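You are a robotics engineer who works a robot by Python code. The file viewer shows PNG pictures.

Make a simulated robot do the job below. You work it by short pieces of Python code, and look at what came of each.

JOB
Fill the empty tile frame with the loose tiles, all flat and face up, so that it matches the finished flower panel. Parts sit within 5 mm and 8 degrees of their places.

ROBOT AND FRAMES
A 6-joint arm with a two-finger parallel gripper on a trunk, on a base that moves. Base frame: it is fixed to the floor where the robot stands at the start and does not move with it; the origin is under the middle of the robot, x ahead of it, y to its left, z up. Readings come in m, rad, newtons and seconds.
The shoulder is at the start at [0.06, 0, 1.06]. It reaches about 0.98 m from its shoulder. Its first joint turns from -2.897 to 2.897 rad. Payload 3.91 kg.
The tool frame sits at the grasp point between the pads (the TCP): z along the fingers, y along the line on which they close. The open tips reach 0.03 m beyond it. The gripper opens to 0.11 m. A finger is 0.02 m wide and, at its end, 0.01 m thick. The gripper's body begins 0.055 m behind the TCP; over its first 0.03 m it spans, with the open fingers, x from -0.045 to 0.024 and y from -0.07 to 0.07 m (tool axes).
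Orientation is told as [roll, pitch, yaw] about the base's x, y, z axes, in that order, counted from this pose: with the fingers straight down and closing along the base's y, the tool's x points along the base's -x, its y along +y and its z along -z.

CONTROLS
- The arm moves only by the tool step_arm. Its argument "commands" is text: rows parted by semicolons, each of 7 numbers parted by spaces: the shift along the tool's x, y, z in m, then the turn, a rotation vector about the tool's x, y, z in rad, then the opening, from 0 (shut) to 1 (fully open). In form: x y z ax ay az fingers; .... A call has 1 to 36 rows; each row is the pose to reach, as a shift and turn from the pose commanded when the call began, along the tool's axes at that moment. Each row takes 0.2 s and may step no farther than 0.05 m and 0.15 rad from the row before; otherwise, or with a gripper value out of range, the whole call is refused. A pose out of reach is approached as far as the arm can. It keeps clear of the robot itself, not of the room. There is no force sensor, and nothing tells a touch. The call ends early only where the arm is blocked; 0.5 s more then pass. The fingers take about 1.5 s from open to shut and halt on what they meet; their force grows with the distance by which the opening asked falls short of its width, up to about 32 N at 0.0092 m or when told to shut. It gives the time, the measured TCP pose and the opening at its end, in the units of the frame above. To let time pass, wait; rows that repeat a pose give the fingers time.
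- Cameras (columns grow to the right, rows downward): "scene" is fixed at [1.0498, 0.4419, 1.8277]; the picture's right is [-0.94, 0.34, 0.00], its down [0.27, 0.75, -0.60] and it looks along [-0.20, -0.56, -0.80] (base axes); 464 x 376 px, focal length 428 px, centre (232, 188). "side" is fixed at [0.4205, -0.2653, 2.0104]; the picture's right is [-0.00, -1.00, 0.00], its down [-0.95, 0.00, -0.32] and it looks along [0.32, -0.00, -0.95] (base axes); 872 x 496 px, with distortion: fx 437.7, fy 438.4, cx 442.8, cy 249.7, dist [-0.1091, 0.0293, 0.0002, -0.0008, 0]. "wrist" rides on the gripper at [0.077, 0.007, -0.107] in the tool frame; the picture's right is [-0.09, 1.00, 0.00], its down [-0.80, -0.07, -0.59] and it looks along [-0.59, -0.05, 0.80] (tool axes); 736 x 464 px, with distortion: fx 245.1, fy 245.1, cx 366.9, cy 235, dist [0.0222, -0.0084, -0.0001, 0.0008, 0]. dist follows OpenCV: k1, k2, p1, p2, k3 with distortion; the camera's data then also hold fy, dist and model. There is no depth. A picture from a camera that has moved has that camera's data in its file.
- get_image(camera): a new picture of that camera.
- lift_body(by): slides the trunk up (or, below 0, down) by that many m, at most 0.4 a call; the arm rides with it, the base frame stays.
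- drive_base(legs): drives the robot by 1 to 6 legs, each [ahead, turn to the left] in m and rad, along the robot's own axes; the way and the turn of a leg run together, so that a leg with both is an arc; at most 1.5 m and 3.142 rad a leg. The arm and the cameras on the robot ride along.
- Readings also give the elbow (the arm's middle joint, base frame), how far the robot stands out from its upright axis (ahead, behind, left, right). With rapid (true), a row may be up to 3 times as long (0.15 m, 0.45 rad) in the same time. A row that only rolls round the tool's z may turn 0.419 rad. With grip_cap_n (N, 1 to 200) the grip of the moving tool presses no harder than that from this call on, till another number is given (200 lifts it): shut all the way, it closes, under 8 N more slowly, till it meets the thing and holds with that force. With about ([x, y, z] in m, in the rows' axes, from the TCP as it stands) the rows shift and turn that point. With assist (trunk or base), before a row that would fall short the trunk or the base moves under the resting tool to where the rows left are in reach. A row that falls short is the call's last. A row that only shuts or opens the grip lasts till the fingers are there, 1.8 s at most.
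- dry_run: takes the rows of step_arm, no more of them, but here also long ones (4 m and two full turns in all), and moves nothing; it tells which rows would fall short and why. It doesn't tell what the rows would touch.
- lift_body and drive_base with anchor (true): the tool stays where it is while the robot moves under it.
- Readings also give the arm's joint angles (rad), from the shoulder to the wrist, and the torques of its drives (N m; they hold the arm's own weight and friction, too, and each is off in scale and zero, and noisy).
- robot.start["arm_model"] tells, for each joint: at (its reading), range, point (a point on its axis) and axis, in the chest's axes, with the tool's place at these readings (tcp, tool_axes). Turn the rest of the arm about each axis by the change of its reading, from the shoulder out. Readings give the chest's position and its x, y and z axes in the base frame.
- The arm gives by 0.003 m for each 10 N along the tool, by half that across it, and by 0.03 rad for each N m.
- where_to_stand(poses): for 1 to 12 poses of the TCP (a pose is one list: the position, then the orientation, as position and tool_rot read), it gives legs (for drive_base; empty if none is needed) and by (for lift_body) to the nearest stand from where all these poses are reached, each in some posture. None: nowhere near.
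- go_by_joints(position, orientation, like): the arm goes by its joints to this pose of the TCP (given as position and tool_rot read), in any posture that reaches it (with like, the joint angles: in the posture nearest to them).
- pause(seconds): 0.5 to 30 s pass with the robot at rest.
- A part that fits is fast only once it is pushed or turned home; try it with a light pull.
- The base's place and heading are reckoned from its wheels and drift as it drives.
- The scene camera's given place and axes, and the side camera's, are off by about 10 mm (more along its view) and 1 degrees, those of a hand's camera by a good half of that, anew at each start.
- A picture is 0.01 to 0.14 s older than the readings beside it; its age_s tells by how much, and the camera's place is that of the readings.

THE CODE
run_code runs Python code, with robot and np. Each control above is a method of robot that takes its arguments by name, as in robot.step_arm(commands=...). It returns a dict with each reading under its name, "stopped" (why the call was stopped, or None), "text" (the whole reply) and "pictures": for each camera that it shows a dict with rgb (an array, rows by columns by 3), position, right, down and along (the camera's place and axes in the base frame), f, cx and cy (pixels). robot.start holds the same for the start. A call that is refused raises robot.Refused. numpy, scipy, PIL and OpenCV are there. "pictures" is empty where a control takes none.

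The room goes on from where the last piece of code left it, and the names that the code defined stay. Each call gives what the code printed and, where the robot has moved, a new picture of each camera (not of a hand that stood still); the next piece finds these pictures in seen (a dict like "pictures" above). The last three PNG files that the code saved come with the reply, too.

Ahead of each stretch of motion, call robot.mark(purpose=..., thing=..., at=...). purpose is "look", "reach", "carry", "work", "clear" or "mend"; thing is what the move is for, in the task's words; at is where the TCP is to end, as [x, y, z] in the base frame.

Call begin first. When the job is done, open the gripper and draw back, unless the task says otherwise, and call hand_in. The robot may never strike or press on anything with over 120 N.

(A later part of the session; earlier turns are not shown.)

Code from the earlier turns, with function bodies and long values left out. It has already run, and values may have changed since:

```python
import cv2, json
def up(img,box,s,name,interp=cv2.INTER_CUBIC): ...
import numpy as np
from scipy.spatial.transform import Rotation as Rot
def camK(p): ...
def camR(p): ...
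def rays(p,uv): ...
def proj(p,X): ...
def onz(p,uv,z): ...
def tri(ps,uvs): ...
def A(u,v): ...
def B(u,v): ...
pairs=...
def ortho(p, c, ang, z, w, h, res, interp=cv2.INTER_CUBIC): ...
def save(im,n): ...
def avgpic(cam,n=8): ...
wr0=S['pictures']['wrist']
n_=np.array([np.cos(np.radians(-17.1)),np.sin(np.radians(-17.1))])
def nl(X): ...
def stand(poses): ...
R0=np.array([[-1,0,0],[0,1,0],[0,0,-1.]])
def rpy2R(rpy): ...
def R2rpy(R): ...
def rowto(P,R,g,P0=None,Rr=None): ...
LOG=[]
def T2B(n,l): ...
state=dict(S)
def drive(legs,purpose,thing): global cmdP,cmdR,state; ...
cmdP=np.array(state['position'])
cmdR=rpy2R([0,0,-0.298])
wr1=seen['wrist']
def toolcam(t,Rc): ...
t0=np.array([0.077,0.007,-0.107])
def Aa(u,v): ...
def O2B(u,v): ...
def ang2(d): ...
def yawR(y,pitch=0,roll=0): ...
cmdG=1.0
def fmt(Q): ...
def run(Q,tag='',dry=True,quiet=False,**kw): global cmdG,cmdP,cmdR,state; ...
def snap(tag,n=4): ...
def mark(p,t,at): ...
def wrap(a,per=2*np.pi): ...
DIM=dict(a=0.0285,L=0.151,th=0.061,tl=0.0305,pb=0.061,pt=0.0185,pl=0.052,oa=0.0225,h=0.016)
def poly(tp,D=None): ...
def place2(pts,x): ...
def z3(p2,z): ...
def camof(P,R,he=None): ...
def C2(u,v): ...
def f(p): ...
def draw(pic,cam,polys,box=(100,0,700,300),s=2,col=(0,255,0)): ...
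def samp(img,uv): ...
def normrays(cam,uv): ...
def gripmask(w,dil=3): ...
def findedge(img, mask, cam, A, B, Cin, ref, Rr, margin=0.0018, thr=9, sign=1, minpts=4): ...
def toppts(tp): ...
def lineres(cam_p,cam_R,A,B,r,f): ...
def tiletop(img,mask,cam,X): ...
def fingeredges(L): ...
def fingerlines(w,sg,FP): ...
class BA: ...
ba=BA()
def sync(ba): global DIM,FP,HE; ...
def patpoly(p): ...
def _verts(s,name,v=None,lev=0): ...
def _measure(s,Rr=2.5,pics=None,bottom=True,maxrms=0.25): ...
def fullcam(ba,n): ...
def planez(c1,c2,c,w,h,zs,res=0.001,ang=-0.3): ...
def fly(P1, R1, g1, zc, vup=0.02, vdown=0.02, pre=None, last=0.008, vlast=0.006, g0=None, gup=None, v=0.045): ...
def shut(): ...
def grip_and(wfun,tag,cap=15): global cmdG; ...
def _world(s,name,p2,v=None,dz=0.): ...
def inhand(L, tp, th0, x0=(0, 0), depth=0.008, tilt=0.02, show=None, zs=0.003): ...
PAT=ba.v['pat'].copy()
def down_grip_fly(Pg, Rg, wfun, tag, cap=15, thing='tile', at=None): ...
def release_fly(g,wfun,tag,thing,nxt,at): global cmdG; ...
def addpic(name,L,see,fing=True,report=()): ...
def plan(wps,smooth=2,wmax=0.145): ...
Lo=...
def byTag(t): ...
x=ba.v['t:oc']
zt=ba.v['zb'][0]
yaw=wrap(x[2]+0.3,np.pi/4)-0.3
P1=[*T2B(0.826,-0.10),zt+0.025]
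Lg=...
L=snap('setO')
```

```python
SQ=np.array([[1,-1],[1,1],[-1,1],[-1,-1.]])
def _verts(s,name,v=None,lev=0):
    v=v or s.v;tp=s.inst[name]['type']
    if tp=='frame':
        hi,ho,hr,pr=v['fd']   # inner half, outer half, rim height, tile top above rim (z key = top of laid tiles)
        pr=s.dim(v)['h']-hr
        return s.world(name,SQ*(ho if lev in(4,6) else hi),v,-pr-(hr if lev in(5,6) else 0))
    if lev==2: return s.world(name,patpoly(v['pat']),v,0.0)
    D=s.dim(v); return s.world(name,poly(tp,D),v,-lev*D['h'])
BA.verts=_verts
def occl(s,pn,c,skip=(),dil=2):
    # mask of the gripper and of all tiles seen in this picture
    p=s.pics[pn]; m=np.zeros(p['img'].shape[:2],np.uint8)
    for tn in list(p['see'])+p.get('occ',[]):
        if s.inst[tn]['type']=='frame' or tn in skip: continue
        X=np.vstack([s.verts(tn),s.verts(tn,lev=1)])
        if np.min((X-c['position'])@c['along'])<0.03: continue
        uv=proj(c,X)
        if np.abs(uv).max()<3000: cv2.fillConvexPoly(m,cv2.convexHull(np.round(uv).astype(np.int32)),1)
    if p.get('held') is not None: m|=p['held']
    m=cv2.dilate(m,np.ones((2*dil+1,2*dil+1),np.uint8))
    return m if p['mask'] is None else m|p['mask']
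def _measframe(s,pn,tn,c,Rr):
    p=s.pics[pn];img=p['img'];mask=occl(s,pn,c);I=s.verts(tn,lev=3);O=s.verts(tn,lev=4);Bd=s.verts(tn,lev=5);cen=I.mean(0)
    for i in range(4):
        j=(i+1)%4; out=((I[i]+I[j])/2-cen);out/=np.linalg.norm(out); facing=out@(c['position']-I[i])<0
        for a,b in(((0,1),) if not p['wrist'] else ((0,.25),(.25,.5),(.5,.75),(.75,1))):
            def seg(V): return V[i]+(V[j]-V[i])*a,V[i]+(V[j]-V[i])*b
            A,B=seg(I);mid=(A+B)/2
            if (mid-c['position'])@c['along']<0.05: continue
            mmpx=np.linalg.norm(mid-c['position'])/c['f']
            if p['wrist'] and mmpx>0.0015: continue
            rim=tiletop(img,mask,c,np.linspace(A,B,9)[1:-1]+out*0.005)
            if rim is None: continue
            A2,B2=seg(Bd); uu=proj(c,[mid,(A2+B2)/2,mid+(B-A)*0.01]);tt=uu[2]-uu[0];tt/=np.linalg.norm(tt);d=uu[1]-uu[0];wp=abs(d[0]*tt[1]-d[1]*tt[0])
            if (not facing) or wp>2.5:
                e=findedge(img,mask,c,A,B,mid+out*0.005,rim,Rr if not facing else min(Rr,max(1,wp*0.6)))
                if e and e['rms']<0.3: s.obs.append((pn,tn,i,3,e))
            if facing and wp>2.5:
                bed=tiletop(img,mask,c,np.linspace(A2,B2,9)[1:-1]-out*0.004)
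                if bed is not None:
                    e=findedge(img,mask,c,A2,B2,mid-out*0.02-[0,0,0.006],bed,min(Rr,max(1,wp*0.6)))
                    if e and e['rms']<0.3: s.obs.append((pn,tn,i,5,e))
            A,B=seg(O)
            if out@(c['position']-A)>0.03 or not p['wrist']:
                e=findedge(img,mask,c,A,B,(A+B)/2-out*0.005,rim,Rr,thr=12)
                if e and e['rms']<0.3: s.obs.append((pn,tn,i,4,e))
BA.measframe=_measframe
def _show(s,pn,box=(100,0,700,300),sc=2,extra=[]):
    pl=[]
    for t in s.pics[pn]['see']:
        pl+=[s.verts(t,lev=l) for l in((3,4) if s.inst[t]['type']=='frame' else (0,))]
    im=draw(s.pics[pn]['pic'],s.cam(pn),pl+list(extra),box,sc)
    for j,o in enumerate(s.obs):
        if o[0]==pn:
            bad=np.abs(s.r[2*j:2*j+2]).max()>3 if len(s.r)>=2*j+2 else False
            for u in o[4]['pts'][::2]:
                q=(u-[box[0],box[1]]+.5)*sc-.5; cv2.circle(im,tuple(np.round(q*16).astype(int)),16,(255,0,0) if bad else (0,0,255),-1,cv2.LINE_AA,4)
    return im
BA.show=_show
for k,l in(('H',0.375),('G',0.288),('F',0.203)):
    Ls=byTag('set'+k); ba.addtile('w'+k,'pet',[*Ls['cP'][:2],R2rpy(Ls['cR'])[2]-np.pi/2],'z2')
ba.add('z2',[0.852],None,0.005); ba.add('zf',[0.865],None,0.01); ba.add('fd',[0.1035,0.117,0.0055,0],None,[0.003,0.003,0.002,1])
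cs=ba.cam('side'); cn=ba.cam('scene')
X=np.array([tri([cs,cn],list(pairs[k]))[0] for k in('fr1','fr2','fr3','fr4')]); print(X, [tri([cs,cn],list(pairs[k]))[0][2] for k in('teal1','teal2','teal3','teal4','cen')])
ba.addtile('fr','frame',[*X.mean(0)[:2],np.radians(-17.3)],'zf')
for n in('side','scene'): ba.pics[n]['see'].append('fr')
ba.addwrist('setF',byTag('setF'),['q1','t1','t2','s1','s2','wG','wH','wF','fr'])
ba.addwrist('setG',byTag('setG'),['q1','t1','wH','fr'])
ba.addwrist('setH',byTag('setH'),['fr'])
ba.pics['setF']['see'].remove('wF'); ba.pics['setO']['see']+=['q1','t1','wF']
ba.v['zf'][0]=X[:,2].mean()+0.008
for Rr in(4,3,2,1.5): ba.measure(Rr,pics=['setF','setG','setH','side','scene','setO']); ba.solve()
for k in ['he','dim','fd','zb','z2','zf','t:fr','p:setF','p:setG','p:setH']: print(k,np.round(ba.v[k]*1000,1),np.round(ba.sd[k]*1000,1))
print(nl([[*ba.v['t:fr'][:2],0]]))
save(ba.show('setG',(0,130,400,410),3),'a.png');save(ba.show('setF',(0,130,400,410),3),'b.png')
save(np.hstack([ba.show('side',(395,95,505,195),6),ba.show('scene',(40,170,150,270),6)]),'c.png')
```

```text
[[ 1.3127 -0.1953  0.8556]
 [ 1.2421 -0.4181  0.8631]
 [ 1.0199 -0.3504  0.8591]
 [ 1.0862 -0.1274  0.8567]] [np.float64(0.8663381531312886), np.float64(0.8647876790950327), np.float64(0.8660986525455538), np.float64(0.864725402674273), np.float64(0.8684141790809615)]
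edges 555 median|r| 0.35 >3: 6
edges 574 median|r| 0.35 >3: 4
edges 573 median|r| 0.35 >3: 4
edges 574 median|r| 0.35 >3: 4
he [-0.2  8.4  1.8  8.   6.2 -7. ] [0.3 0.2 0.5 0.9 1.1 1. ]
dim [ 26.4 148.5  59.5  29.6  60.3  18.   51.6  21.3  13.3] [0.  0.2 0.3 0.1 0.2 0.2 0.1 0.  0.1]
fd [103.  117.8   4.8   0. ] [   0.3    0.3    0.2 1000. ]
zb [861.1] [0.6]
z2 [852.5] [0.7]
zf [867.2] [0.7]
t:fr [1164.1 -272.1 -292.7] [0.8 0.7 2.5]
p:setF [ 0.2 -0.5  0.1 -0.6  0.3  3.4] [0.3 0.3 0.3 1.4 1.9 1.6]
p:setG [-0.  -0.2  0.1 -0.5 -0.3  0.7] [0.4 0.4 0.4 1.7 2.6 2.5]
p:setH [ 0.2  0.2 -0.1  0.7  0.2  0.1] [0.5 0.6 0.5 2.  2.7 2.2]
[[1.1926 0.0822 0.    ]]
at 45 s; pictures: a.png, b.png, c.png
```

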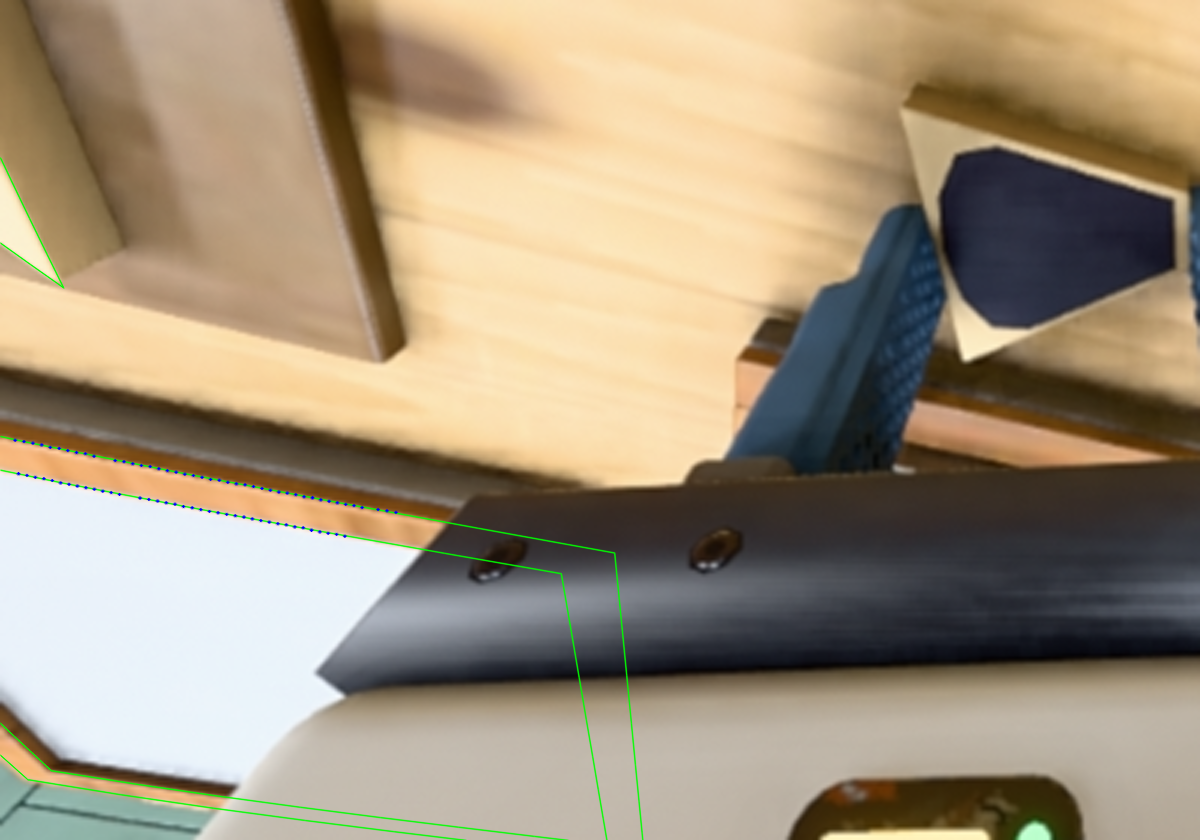

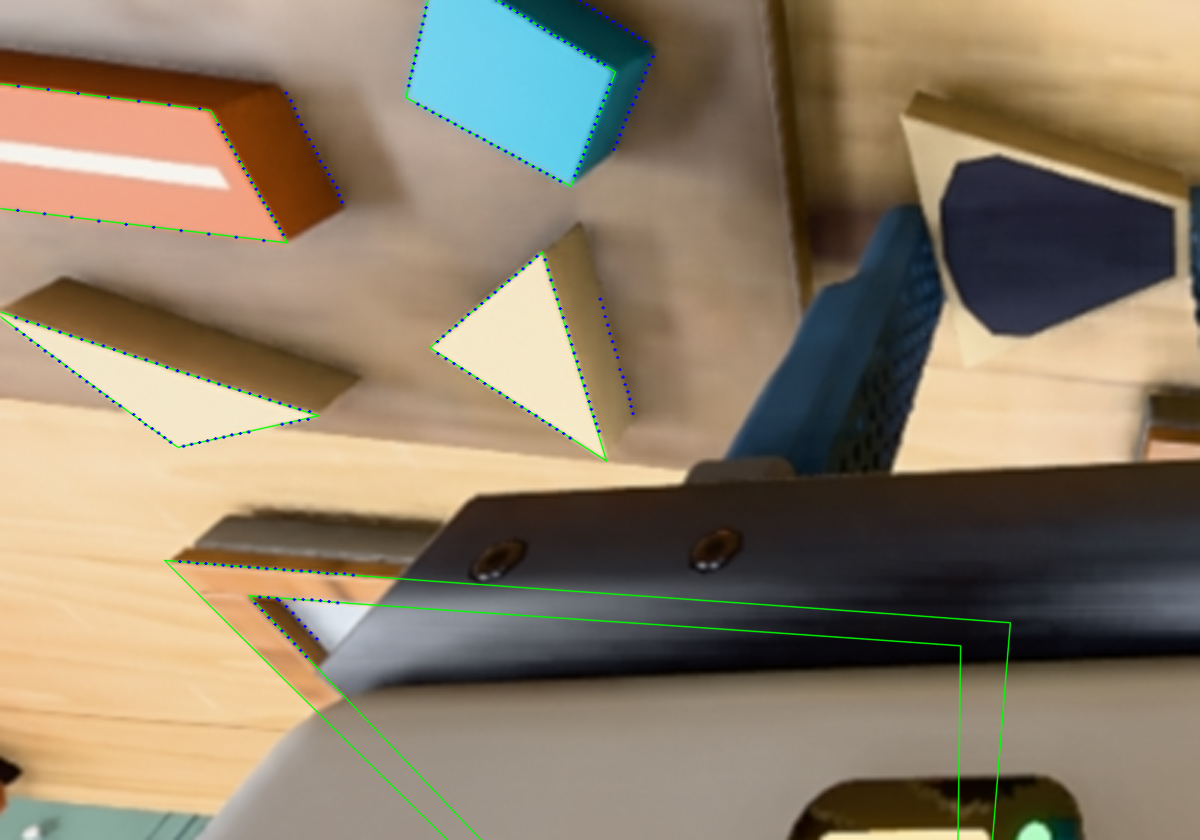

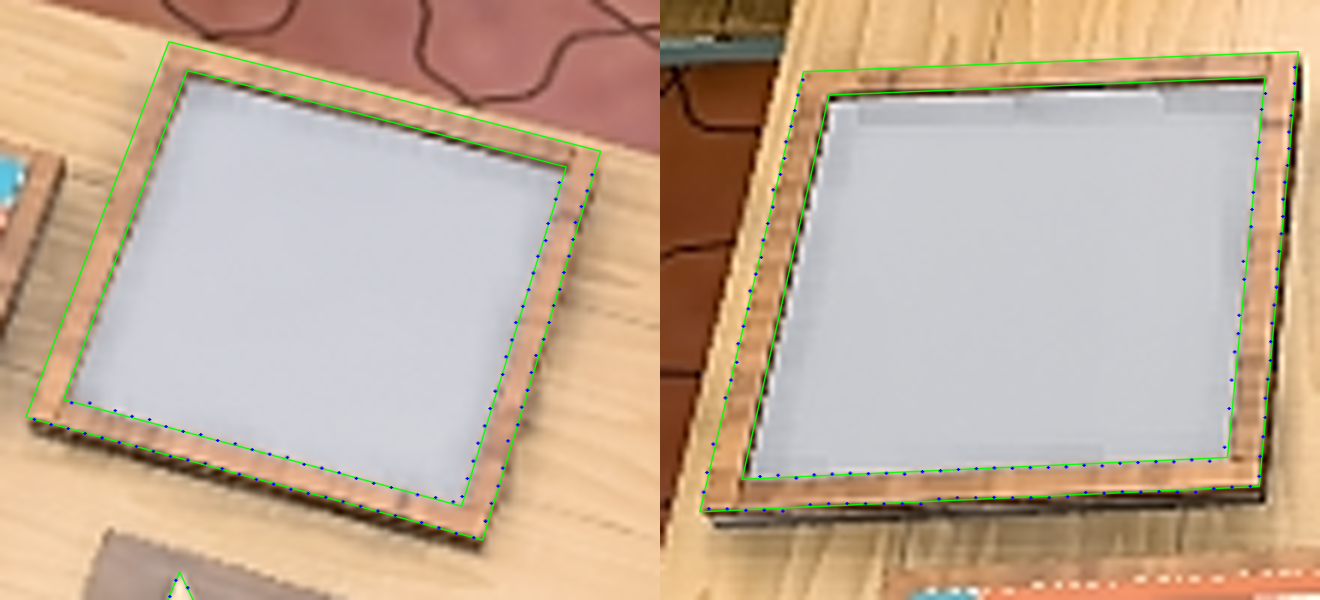

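```python
sync(ba)
c1=ba.cam('stand1'); c0=camof(LOG[0]['P'],LOG[0]['R'])
def edgeline(pic,cam,z,n0,l0,l1,ref=None,Rr=4):
    A=np.r_[T2B(n0,l0),z];B=np.r_[T2B(n0,l1),z]
    e=findedge(pic['rgb'].astype(float),None,cam,A,B,np.r_[T2B(n0+0.02,(l0+l1)/2),z],ref,Rr,thr=3)
    return e
e1=edgeline(wr1,c1,0.16,0.571,-0.5,0.3); e0=edgeline(wr0,c0,0.16,0.571,-0.55,-0.1)
for z in (0.12,0.14,0.16,0.18,0.2):
    print(z,nl(onz(c1,e1['pts'][[0,-1]],z))[:,:2].ravel(),nl(onz(c0,e0['pts'][[0,-1]],z))[:,:2].ravel(),'base',nl(onz(c1,[Aa(560,201),Aa(790,181)],z))[:,:2].ravel(), 'ends',nl(onz(c1,[Aa(135,298),Aa(1360,190)],z))[:,1])
print('legs',nl(onz(c1,[Aa(150,255),Aa(157,292),Aa(1240,152),Aa(1217,193)],0)))
print('table edge',nl(onz(c1,[Aa(0,462),Aa(1420,347)],0.839)))
print('chest',nl([np.mean([l['chest'] for l in LOG if 'chest' in l],0)]), state['stands out'])
```

```text
0.12 [ 0.5768 -0.4999  0.5705  0.3156] [ 0.5718 -0.5498  0.5682 -0.0988] base [ 0.5069 -0.0684  0.5089  0.2107] ends [-0.6296  0.9159]
0.14 [ 0.5733 -0.4971  0.5671  0.3034] [ 0.5658 -0.5459  0.5624 -0.1032] base [ 0.5046 -0.0736  0.5066  0.2004] ends [-0.6244  0.8927]
0.16 [ 0.5697 -0.4943  0.5636  0.2912] [ 0.5599 -0.5419  0.5565 -0.1075] base [ 0.5023 -0.0788  0.5043  0.1901] ends [-0.6193  0.8694]
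0.18 [ 0.5662 -0.4916  0.5602  0.2789] [ 0.554  -0.538   0.5507 -0.1119] base [ 0.5001 -0.0839  0.502   0.1799] ends [-0.6141  0.8462]
0.2 [ 0.5627 -0.4888  0.5568  0.2667] [ 0.5481 -0.5341  0.5448 -0.1163] base [ 0.4978 -0.0891  0.4997  0.1696] ends [-0.609   0.8229]
legs [[ 0.542  -0.6253  0.    ]
 [ 0.5914 -0.6256  0.    ]
 [ 0.5348  0.8602  0.    ]
 [ 0.5826  0.8581  0.    ]]
table edge [[ 0.522  -0.5336  0.839 ]
 [ 0.5161  0.1545  0.839 ]]
chest [[0.2419 0.0434 1.0594]] [0.639, 0.26, 0.263, 0.263]
at 45 s; pictures: none, as the robot has not moved
```

```python
x=ba.v['t:q3']; zt=ba.v['zb'][0]; yaw=wrap(x[2]+0.3,np.pi/2)-0.3
Lo=release_fly(0.47,lambda:fly([x[0],x[1],0.92],yawR(yaw),0.38,0.93),'hoverQ3','centre tile','square tile',[x[0],x[1],zt+0.025])
hx,_=inhand(Lo,'oct',0,depth=0.005)
ba.addtile('wO','oct',[*Lo['cP'][:2],R2rpy(Lo['cR'])[2]],'zb')
L=snap('hoverQ3'); addpic('hoverQ3',L,['q4','q3','q2','s2','s3'],report=['he','zb','t:q3'])
save(ba.show('hoverQ3'),'a.png')
```

```text
open rows 1 t 45.3 pos [ 0.7602 -0.3372  0.8856] err mm [ 0.1  1.3 -0.5] rot err [-0.001  0.004  0.007] w 0.052 stopped None
hoverQ3 rows 11 t 48.5 pos [ 0.613  -0.0704  0.9192] err mm [ 2.4  0.9 -0.8] rot err [-0.001 -0.003  0.007] w 0.0464 stopped None
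   joints [-0.22, 0.208, 0.0, 2.496, -0.003, 0.436, 0.281] trunk [-0.485, 0.125]
inhand oct xy mm [-0.61 -0.11] th 0.22 depth 4.71 tilt [ 0.2 -0.5] sd [0.22 0.08 0.41] edges 9 res 0.3
edges 584 median|r| 0.35 >3: 4
p:hoverQ3 [ 1.   0.8 -0.   0.6 -1.1  3.3] [0.3 0.3 0.4 1.8 2.6 1.2]
he [-0.1  8.4  1.7  7.9  6.  -7.5] [0.3 0.2 0.5 0.8 1.  1. ]
zb [861.2] [0.5]
t:q3 [ 610.4  -71.4 -359.2] [0.4 0.3 3.6]
at 48 s; pictures: scene, wrist, side, a.png
```

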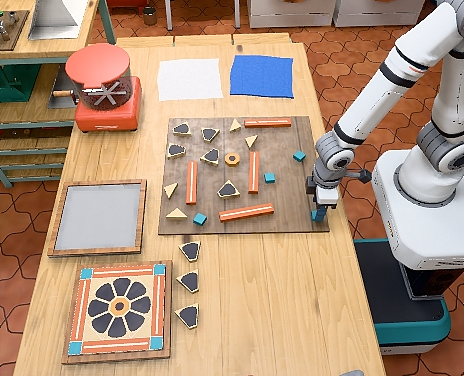

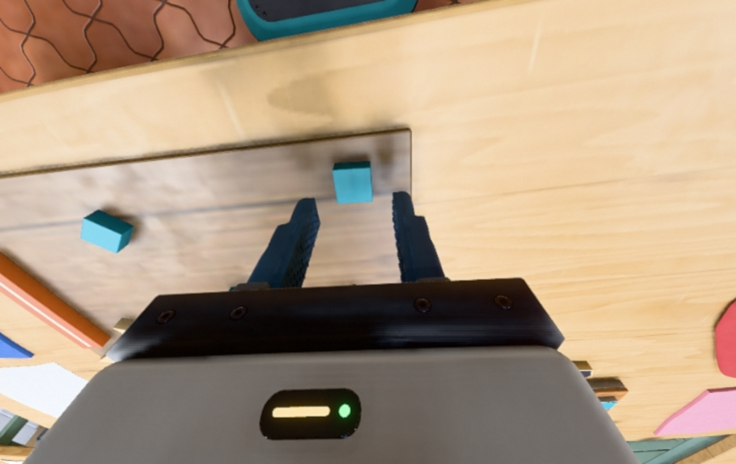

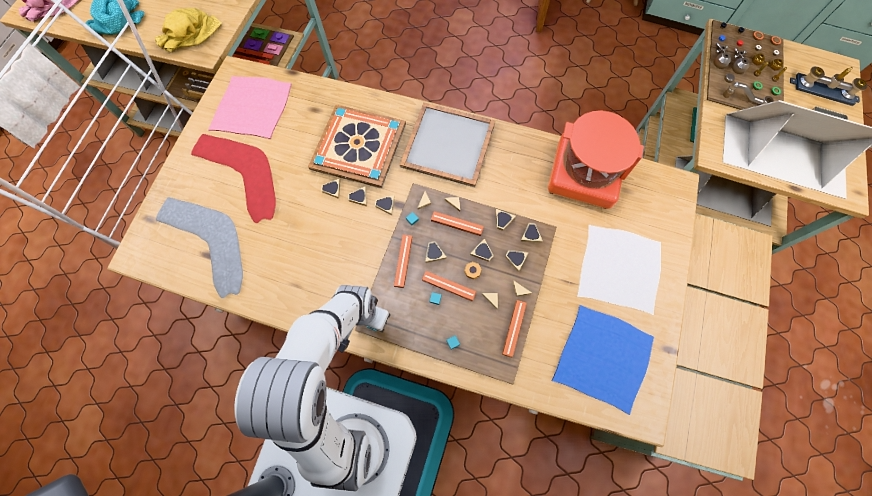

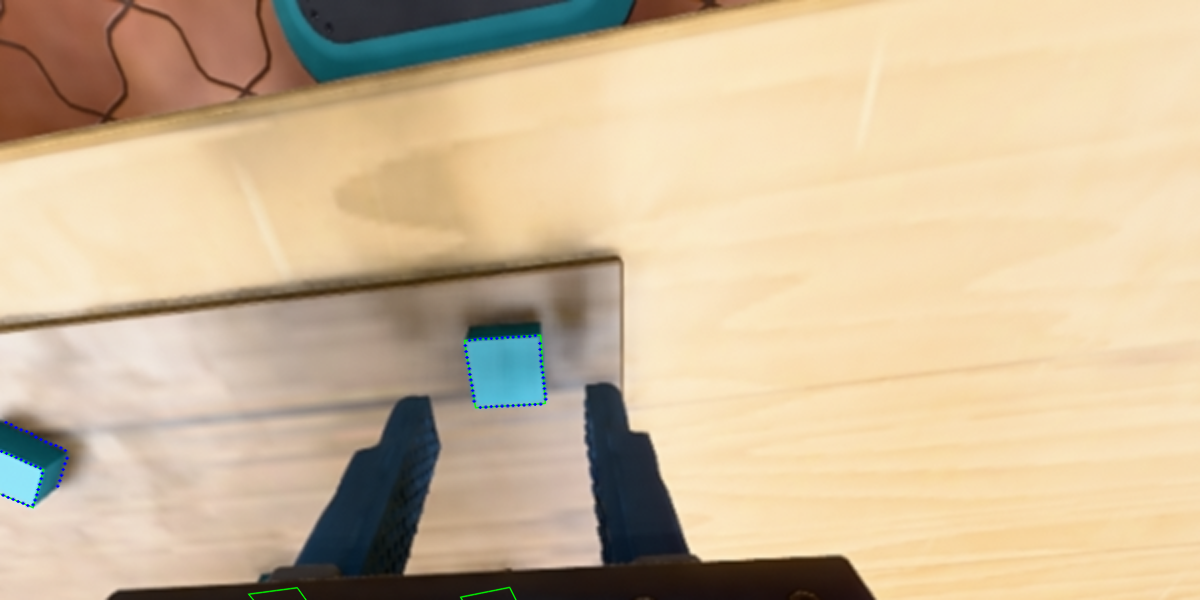

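```python
ba.pics['hoverQ3']['fing']=False; ba.fobs=[o for o in ba.fobs if o[0]!='hoverQ3']; ba.solve(); sync(ba)
def cmp(ba):
    for n,p in ba.pics.items():
        if not p['wrist'] or 'cP' not in p['L']: continue
        P,R=ba.tool(n);L=p['L']; Pc=L['pic']['position']-L['R']@t0
        print(n.ljust(9),'fit-read',np.round((P-L['P'])*1000,1),'fit-cmd',np.round((P-L['cP'])*1000,1),'fit-cam',np.round((P-Pc)*1000,1),'| r-read',np.round(Rot.from_matrix(R@L['R'].T).as_rotvec()*1000,1),'r-cmd',np.round(Rot.from_matrix(R@L['cR'].T).as_rotvec()*1000,1))
cmp(ba)
```

```text
edges 584 median|r| 0.35 >3: 4
hoverH    fit-read [ 0.4 -0.6 -0.7] fit-cmd [0.4 0.6 0.3] fit-cam [ 2.  -0.7 -0.3] | r-read [ 0.4  1.9 -1.5] r-cmd [-4.8  3.1  1.1]
downH     fit-read [-1.  -1.1  0.4] fit-cmd [-0.3  0.3 -0.2] fit-cam [ 1.7 -0.2  0.7] | r-read [-1.7 -0.2 -0.4] r-cmd [-1.8  0.8  0. ]
hoverG    fit-read [-1.2  0.4  1.2] fit-cmd [-0.3 -1.5 -0.1] fit-cam [0.9 0.5 0.2] | r-read [-0.3  2.1 -0.7] r-cmd [ 1.7 -0.4  0.6]
downG     fit-read [-1.8  0.4  1. ] fit-cmd [ 0.  -0.8  0. ] fit-cam [ 0.  -0.3  1.6] | r-read [-1.2  3.3 -1.1] r-cmd [0.8 0.8 0.1]
hoverF    fit-read [ 0.2 -0.4  0.4] fit-cmd [ 2.8  0.8 -1.1] fit-cam [-0.3 -0.1  0.2] | r-read [ 1.1 -2.3  1. ] r-cmd [5.5 0.2 0.7]
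downF     fit-read [-0.8 -0.2  0.3] fit-cmd [ 0.5 -0.7 -1.7] fit-cam [ 1.4 -0.1 -0. ] | r-read [-0.7 -2.   0.9] r-cmd [3.6 0.5 0.9]
hoverO    fit-read [-0.9  0.5  0.3] fit-cmd [-0.3  1.5 -1.1] fit-cam [ 0.8 -1.2 -0.4] | r-read [-0.3  3.5  0.3] r-cmd [-1.9 -2.4  4.1]
downO     fit-read [-0.1 -0.3 -0.1] fit-cmd [ 0.3  0.3 -0.1] fit-cam [-0.1 -0.4 -0.4] | r-read [-0.7  1.8  0.7] r-cmd [-3.3 -1.4  6.1]
setO      fit-read [-0.2 -0.6  0.5] fit-cmd [-0.2  0.5  0.2] fit-cam [ 0.3 -0.6 -0.1] | r-read [-1.5 -1.2 -2.7] r-cmd [-6.2  0.5 -3.7]
setF      fit-read [-0.1 -0.6  1. ] fit-cmd [ 0.2 -0.3 -0.6] fit-cam [ 0.5 -1.5 -0.2] | r-read [ 0.2 -0.7 -0. ] r-cmd [-1.6  1.5  6. ]
setG      fit-read [-0.9 -0.8  1. ] fit-cmd [ 0.6  0.4 -0.8] fit-cam [ 0.6 -1.   1.1] | r-read [-0.2 -2.8 -0.2] r-cmd [-0.7  2.2  1.8]
setH      fit-read [-0.1 -0.5  0.9] fit-cmd [ 0.3  0.8 -1.1] fit-cam [-0.8  1.   0.1] | r-read [-0.8 -0.3  0.2] r-cmd [ 2.2  0.7 -0.8]
hoverQ3   fit-read [-0.2  0.4  0.4] fit-cmd [ 2.2  1.3 -0.4] fit-cam [-0.3  0.1  0.2] | r-read [ 1.1  0.3 -0.2] r-cmd [ 0.  -2.5  6.7]
at 48 s; pictures: none, as the robot has not moved
```

```python
tg=np.mean([l['R'].T@(l['pic']['position']-l['P']) for l in LOG],0); Rg_=Rot.from_matrix(np.array([l['R'].T@camR(l['pic']) for l in LOG])).mean().as_matrix(); print(tg)
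def estpose(L):
    R2=camR(L['pic'])@Rg_.T; R=Rot.from_matrix([L['R'],R2]).mean().as_matrix(); P2=L['pic']['position']-R@tg
    return (L['P']+P2)/2,R
def _addwrist(s,name,L,see,sig=(0.0005,0.002),fing=False,raw=False):
    P,R=(L['P'],L['R']) if 'cP' not in L else estpose(L)
    s.pics[name]=dict(L=L,pic=L['pic'],P=P,R=R,wrist=True,see=list(see),img=L['pic']['rgb'].astype(float),mask=gripmask(L['w']),fing=fing)
    s.add('p:'+name,np.zeros(6),None,[sig[0]]*3+[sig[1]]*3)
BA.addwrist=_addwrist
for n,p in ba.pics.items():
    if p['wrist'] and 'cP' in p['L']:
        P,R=ba.tool(n); p['P'],p['R']=estpose(p['L']); ba.v['p:'+n]=np.r_[P-p['P'],Rot.from_matrix(R@p['R'].T).as_rotvec()]; ba.sg['p:'+n]=np.array([0.0005]*3+[0.002]*3)
ba.solve(); sync(ba)
for k in ['he','dim','fd','zb','z2','zf','t:fr']: print(k,np.round(ba.v[k]*1000,1),np.round(ba.sd[k]*1000,1))
print(np.std([ba.v['p:'+n] for n,p in ba.pics.items() if p['wrist']],0)*1000)
def F2B(a,b,ba_=None):
    return place2(np.array([[a,b]]),(ba_ or ba).v['t:fr'])[0]
x=ba.v['t:q3']; zt=ba.v['zb'][0]; yaw=wrap(x[2]+0.3,np.pi/2)-0.3; fy=ba.v['t:fr'][2]
P1=np.r_[F2B(-0.088,-0.087)-n_*0.048,0.914]; Pend=np.r_[F2B(-0.09,-0.09),0.892]
Lg=down_grip_fly([x[0]-0.001,x[1],zt+0.025],yawR(yaw),lambda:fly(P1,yawR(fy),0,0.93),'Q3',thing='square tile',at=Pend)
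L=snap('preQ3'); inhand(Lg,'sq',0,depth=0.006); inhand(L,'sq',0,depth=0.006)
addpic('preQ3',L,['t1','t2','pA','pB','fr','q1','s1','wF'],fing=False,report=['zf','fd','t:fr'])
save(ba.show('preQ3',(0,0,736,320),2),'a.png')
```

```text
[ 0.0779  0.007  -0.1071]
edges 584 median|r| 0.34 >3: 6
he [-0.4  8.5  2.   8.4  6.4 -6.5] [0.3 0.1 0.5 0.6 0.8 0.8]
dim [ 26.4 148.6  59.5  29.6  60.2  18.   51.6  21.3  13.3] [0.  0.1 0.2 0.1 0.2 0.2 0.1 0.  0.1]
fd [103.1 117.8   4.8   0. ] [   0.3    0.3    0.2 1000. ]
zb [860.5] [0.5]
z2 [851.8] [0.7]
zf [866.5] [0.7]
t:fr [1164.7 -271.7 -291.6] [0.7 0.7 2.4]
[0.4649 0.4289 0.401  1.0569 1.0719 0.7809]
Q3 down rows 5 t 49.9 pos [ 0.611  -0.0708  0.8841] err mm [ 0.9  0.4 -1.4] rot err [-0.002 -0.     0.008] w 0.0416 stopped None
Q3 rows 15 t 54.4 pos [ 1.0089 -0.3165  0.916 ] err mm [-0.6 -0.8  2. ] rot err [ 0.    -0.002 -0.002] w 0.026 stopped None
   joints [0.07, 1.211, 0.0, 0.581, 0.002, 1.347, -0.073] trunk [-0.485, 0.125]
inhand sq xy mm [0.11 0.08] th -1.31 depth 6.5 tilt [-0.6  0.1] sd [0.52 0.11 0.91] edges 4 res 0.45
inhand sq xy mm [-2.3  0. ] th 0.46 depth 9.18 tilt [-0.1 -0.6] sd [0.81 2.   1.43] edges 2 res 0.34
edges 616 median|r| 0.35 >3: 6
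p:preQ3 [-0.6 -0.4 -0.7  1.  -0.8  1.2] [0.3 0.3 0.2 1.3 1.3 1.3]
zf [866.8] [0.6]
fd [103.3 117.8   4.6   0. ] [   0.3    0.3    0.1 1000. ]
t:fr [1165.1 -271.1 -292.5] [0.6 0.4 1.5]
at 54 s; pictures: scene, wrist, side, a.png
```

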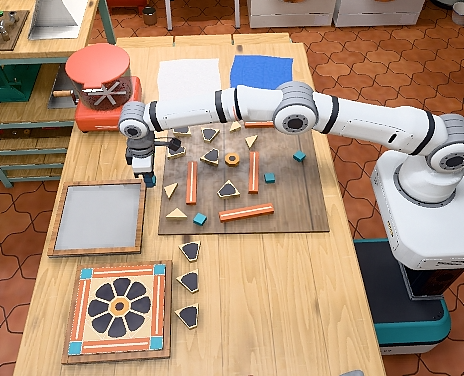

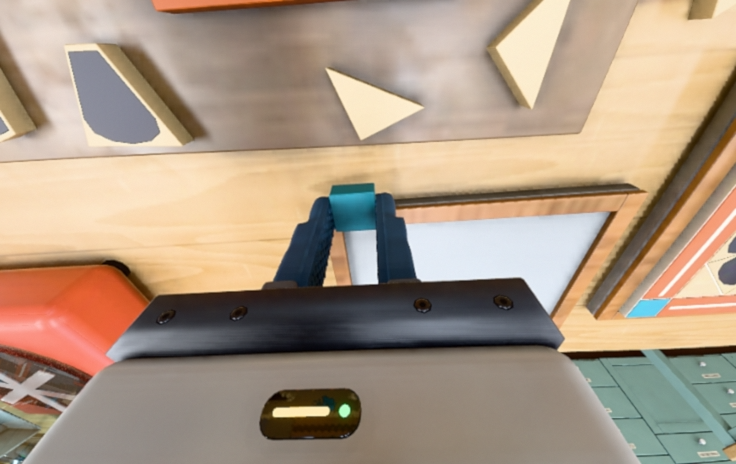

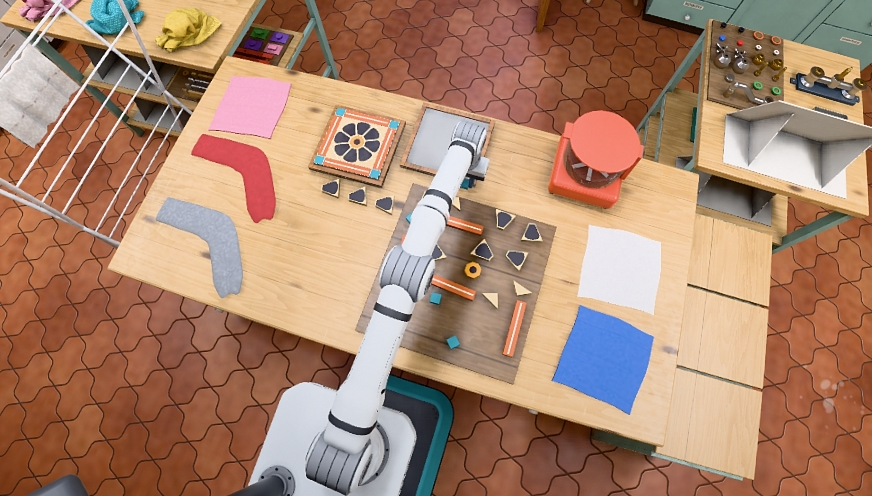

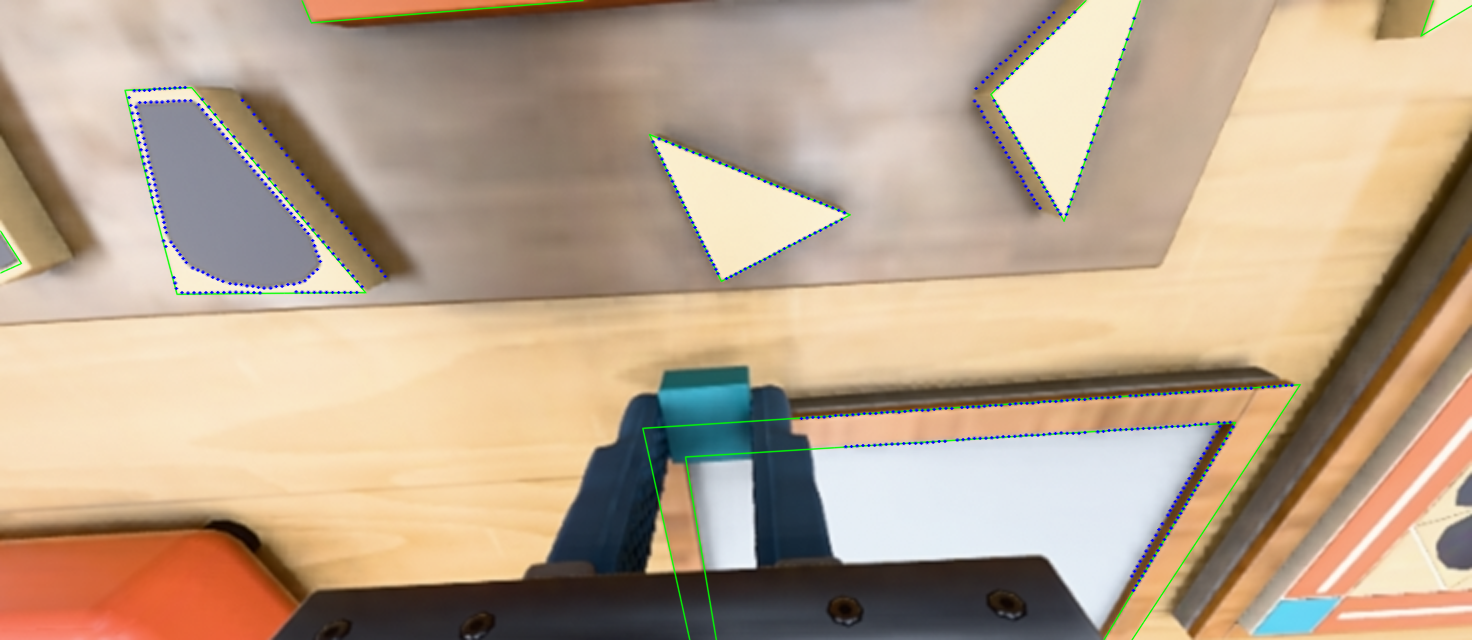

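```python
STAND=0
def _tool(s,name,v=None):
    v=v or s.v;p=s.pics[name];d=v['p:'+name]; P=p['P']+d[:3];R=Rot.from_rotvec(d[3:]).as_matrix()@p['R']
    k=p.get('stand',0)
    if k:
        o=v['o%d'%k]; c=s.oc[k]; Q=Rot.from_rotvec([0,0,o[2]]).as_matrix(); P=Q@(P-c)+c+[o[0],o[1],o[3]]; R=Q@R
    return P,R
BA.tool=_tool; ba.oc={}
def W2O(P,R):
    if not STAND: return np.array(P,float),R
    o=ba.v['o%d'%STAND]; c=ba.oc[STAND]; Q=Rot.from_rotvec([0,0,o[2]]).as_matrix()
    return Q.T@(np.array(P,float)-c-[o[0],o[1],o[3]])+c,Q.T@R
def newstand(sig=(0.005,0.005,0.01,0.0005),init=None):
    global STAND
    STAND+=1; ba.oc[STAND]=np.r_[cmdP[:2],0]; ba.add('o%d'%STAND,np.zeros(4) if init is None else init,None,sig)
def heldmask(tp,hx):
    X=np.vstack([z3(place2(poly(tp),hx[:3]),-0.03+hx[3]-d) for d in(0,DIM['h'])])
    m=np.zeros((464,736),np.uint8); cv2.fillConvexPoly(m,cv2.convexHull(np.round(proj(camof(np.zeros(3),R0),X)).astype(np.int32)),1); return m
def addpic(name,L,see,fing=False,report=(),held=None,R1=(3,2),free=None):
    ba.addwrist(name,L,see,fing=fing and abs(L['w']-0.11*cmdG)<0.0006); p=ba.pics[name]; p['stand']=STAND
    if held is not None: p['held']=heldmask(*held); p['mask']=p['mask']|cv2.dilate(p['held'],np.ones((5,5),np.uint8))
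    for Rr in R1: ba.measure(Rr,pics=[name]); ba.solve(verbose=False,free=free,iters=4)
    ii=[j for j,o in enumerate(ba.obs) if o[0]==name]; rr=np.abs(ba.r[:2*len(ba.obs)].reshape(-1,2)[ii])
    print(name,'edges',len(ii),'med',np.round(np.median(rr),2),'bad',int((rr.max(1)>3).sum()))
    for k in ['p:'+name]+list(report): print('  ',k,np.round(ba.v[k]*1000,1),np.round(ba.sd.get(k,np.zeros(1))*1000,1))
def drive2(legs,purpose,thing):
    # as drive(), but carries the command's offset from the reading over
    global cmdP,cmdR
    P,R=np.array(state['position']),rpy2R(state['tool_rot']); dP=R.T@(cmdP-P); dR=R.T@cmdR
    r=drive(legs,purpose,thing); P,R=np.array(r['position']),rpy2R(r['tool_rot'])
    cmdP=P+R@dP; y=R2rpy(R@dR)[2]; cmdR=Rot.from_euler('z',y-R2rpy(cmdR)[2]).as_matrix()@cmdR
    return r
r=drive2([[0.043,0]],'carry','square tile')
newstand()
hq=np.array([0,0,0,0.0065])
L=snap('hovQ3'); addpic('hovQ3',L,['t1','t2','pA','pB','fr'],held=('sq',hq),R1=(5,3,2),report=['o1','zf','fd','t:fr'])
save(ba.show('hovQ3',(0,0,736,320),2),'a.png')
```

```text
clock: 55.8
position: [1.0503, -0.3297, 0.9157]
tool_rot: [0.001, -0.002, -0.294]
width: 0.026
joint angles: [0.07, 1.208, 0.0, 0.59, 0.002, 1.342, -0.072]
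joint torques: [1.09, -29.11, 0.44, -7.93, -0.16, -0.32, -0.06]
elbow: [0.7028, -0.1952, 1.1655]
trunk travel left (down, up): [-0.485, 0.125]
robot x, y, heading: [0.2838, -0.0406, -0.297]
stands out: [0.86, 0.26, 0.263, 0.263]
chest position: [0.2867, -0.0408, 1.0592]
chest axes: [[0.9563, -0.2923, 0.0], [0.2923, 0.9563, 0.0], [0.0, 0.0, 1.0]]
cmd [ 1.0503 -0.3299  0.914 ] [ 0.      0.     -0.2896]
hovQ3 edges 27 med 0.36 bad 1
   p:hovQ3 [-0.   0.  -0.5  1.1 -1.3  0.1] [0.5 0.5 0.4 1.2 1.2 2. ]
   o1 [-0.8  0.8  2.7 -0.5] [0.6 0.6 2.3 0.4]
   zf [866.9] [0.6]
   fd [103.4 117.8   4.6   0. ] [   0.2    0.3    0.1 1000. ]
   t:fr [1165.1 -271.1 -293. ] [0.5 0.4 1.4]
at 56 s; pictures: scene, wrist, side, a.png
```

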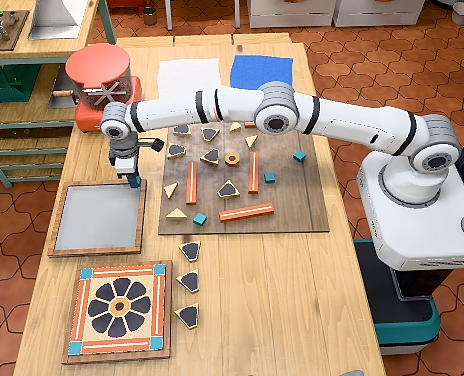

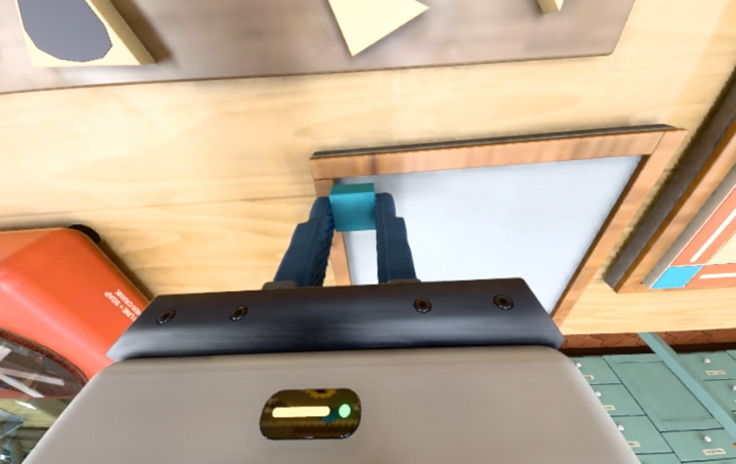

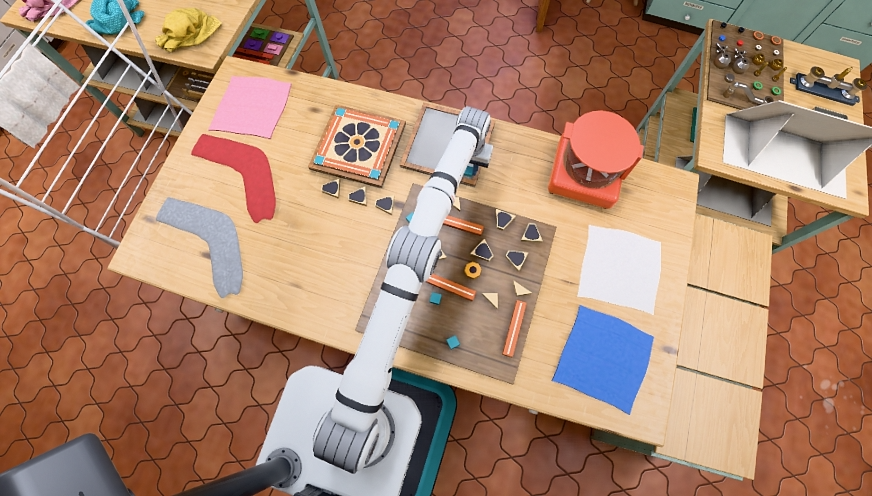

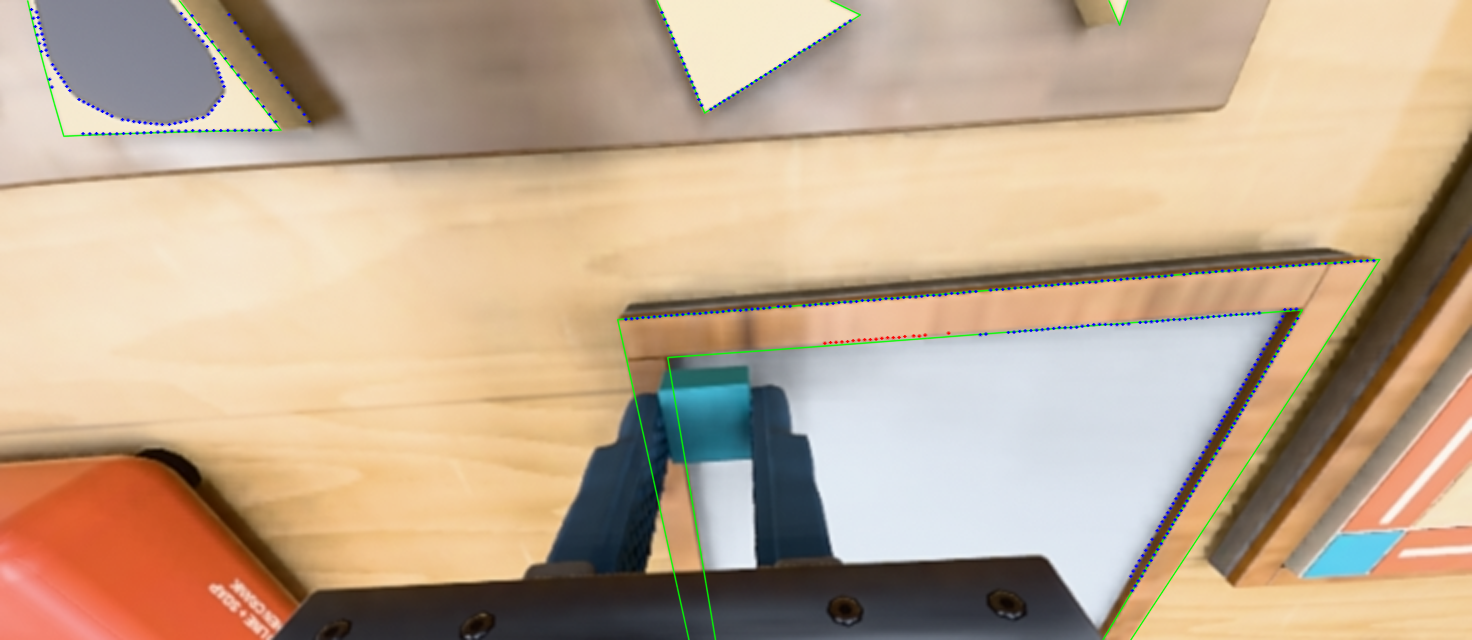

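```python
def inhand(L,tp,th0,x0=(0,0),depth=0.006,tilt=0.02,show=None,zs=0.003,held=False,tilt0=(0,0)):
    b=BA(); b.add('pat',PAT); b.add('z',[-0.03])
    b.addwrist('p',dict(pic=L['pic'],P=np.zeros(3),R=R0,w=L['w']),['t']); b.pics['p']['mask']=gripmask(L['w']+0.001,1)
    sg=[0.004,0.0003,0.01,zs,0.004,tilt] if held else [0.006,0.002,0.1,zs,tilt,tilt]
    b.addtile('t',tp,[x0[0],x0[1],th0,depth,*tilt0],'z',sg)
    for Rr in(3,1.9,1.5): b.measure(Rr,bottom=Rr<2); b.solve(free=lambda k:k=='t:t',verbose=False)
    x=b.v['t:t']; print('inhand',tp,'xy mm',np.round(x[:2]*1000,2),'th',round(np.degrees(x[2]),2),'depth',round(x[3]*1000,2),'tilt',np.round(np.degrees(x[4:]),1),'sd',np.round(b.sd['t:t'][[0,1,3]]*1000,2),'edges',len(b.obs),'res',round(np.median(np.abs(b.r)),2))
    if show: save(b.show('p',(230,130,490,300),4),show)
    return x,b
sync(ba)
hq,b=inhand(L,'sq',0,depth=0.0064,zs=0.0004,held=True,show='a.png'); print([(o[2],o[3]) for o in b.obs],b.r)
def tilepose(P,R,hx):
    # world pose (centre of the top face, rotation) of the held tile
    H=R@R0.T; Rt=Rot.from_rotvec([hx[4],hx[5],0]).as_matrix()@Rot.from_euler('z',hx[2]).as_matrix()
    return P+H@np.array([hx[0],hx[1],hx[3]-0.03]),H@Rt
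def toolfor(X,th,hx):
    Rt=Rot.from_rotvec([hx[4],hx[5],0]).as_matrix()@Rot.from_euler('z',hx[2]).as_matrix()
    H=Rot.from_euler('z',th).as_matrix()@Rt.T
    return np.array(X)-H@np.array([hx[0],hx[1],hx[3]-0.03]),H@R0
def inframe(X,Rt=None):
    f=ba.v['t:fr']; d=place2(np.array([X[:2]-f[:2]]),[0,0,-f[2]])[0]
    o=[*d,X[2]-ba.v['zf'][0]]
    return np.array(o+([] if Rt is None else [wrap(ang2(Rt[:2,0])-f[2])]))
def where(name,hx):
    X,Rt=tilepose(*ba.tool(name),hx); q=inframe(X,Rt); print('  tile in frame mm',np.round(q[:3]*1000,2),'deg',round(np.degrees(q[3]),2),'lean',np.round(np.degrees(Rt[:2,2]),2)); return q
def cmdfor(name,q,hx,rot=True):
    # command that takes the held tile to q=(a,b,dz,theta) in the frame, by the offset seen in picture name
    f=ba.v['t:fr']; P,R=toolfor([*F2B(q[0],q[1]),ba.v['zf'][0]+q[2]],f[2]+q[3],hx)
    Pn,Rn=W2O(*ba.tool(name)); P,R=W2O(P,R); L=ba.pics[name]['L']
    return L['cP']+(P-Pn),((R@Rn.T)@L['cR'] if rot else L['cR'])
hq[4:]=0;hq[2]=0
where('hovQ3',hq)
hi=ba.v['fd'][0]; c=hi-DIM['a']/2
def seq(name,hx,pts,rot=True):
    w=[]
    for q,v in pts:
        P,R=cmdfor(name,q,hx,rot); w.append((P,R,cmdG,v))
    return w
e=-c+0.002
r=run(plan(seq('hovQ3',hq,[((e,e,0.009,0),0.008),((e,e,0.0006,0),0.004)])),'seatQ3')
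L=snap('seatQ3'); addpic('seatQ3',L,['t1','t2','pA','pB','fr'],held=('sq',hq),report=['zf','fd','t:fr']); h2,_=inhand(L,'sq',0,depth=0.0064,zs=0.0004,held=True); where('seatQ3',hq); print(c)
save(ba.show('seatQ3',(250,130,500,300),4),'b.png')
```

```text
inhand sq xy mm [-0.75  0.  ] th 0.15 depth 6.5 tilt [-0.  -2.2] sd [0.22 0.3  0.37] edges 3 res 0.53
[(0, 0), (2, 0), (2, 1)] [ 1.9057 -0.062   0.6278  0.4254 -0.9997 -0.134 ]
  tile in frame mm [-94.53 -88.59  24.22] deg 0.08 lean [-0.21 -0.08]
seatQ3 rows 7 t 57.5 pos [ 1.0556 -0.3315  0.8907] err mm [-1.6 -1.2  0.6] rot err [ 0.002 -0.006 -0.001] w 0.026 stopped None
   joints [0.068, 1.276, 0.0, 0.513, 0.002, 1.349, -0.072] trunk [-0.485, 0.125]
seatQ3 edges 19 med 0.29 bad 2
   p:seatQ3 [ 0.5 -0.3  0.3  0.3 -2.3 -0.2] [0.4 0.4 0.3 1.5 1.1 1.4]
   zf [866.8] [0.6]
   fd [103.4 117.8   4.7   0. ] [   0.2    0.3    0.1 1000. ]
   t:fr [1165.1 -271.1 -292.9] [0.5 0.4 1.4]
inhand sq xy mm [-0.7  0. ] th 0.16 depth 6.53 tilt [-0.  -1.4] sd [0.24 0.3  0.39] edges 2 res 0.31
  tile in frame mm [-87.84 -88.39  -0.02] deg 0.08 lean [-0.18  0.01]
0.09014468366779012
at 57 s; pictures: scene, wrist, side, a.png, b.png
```

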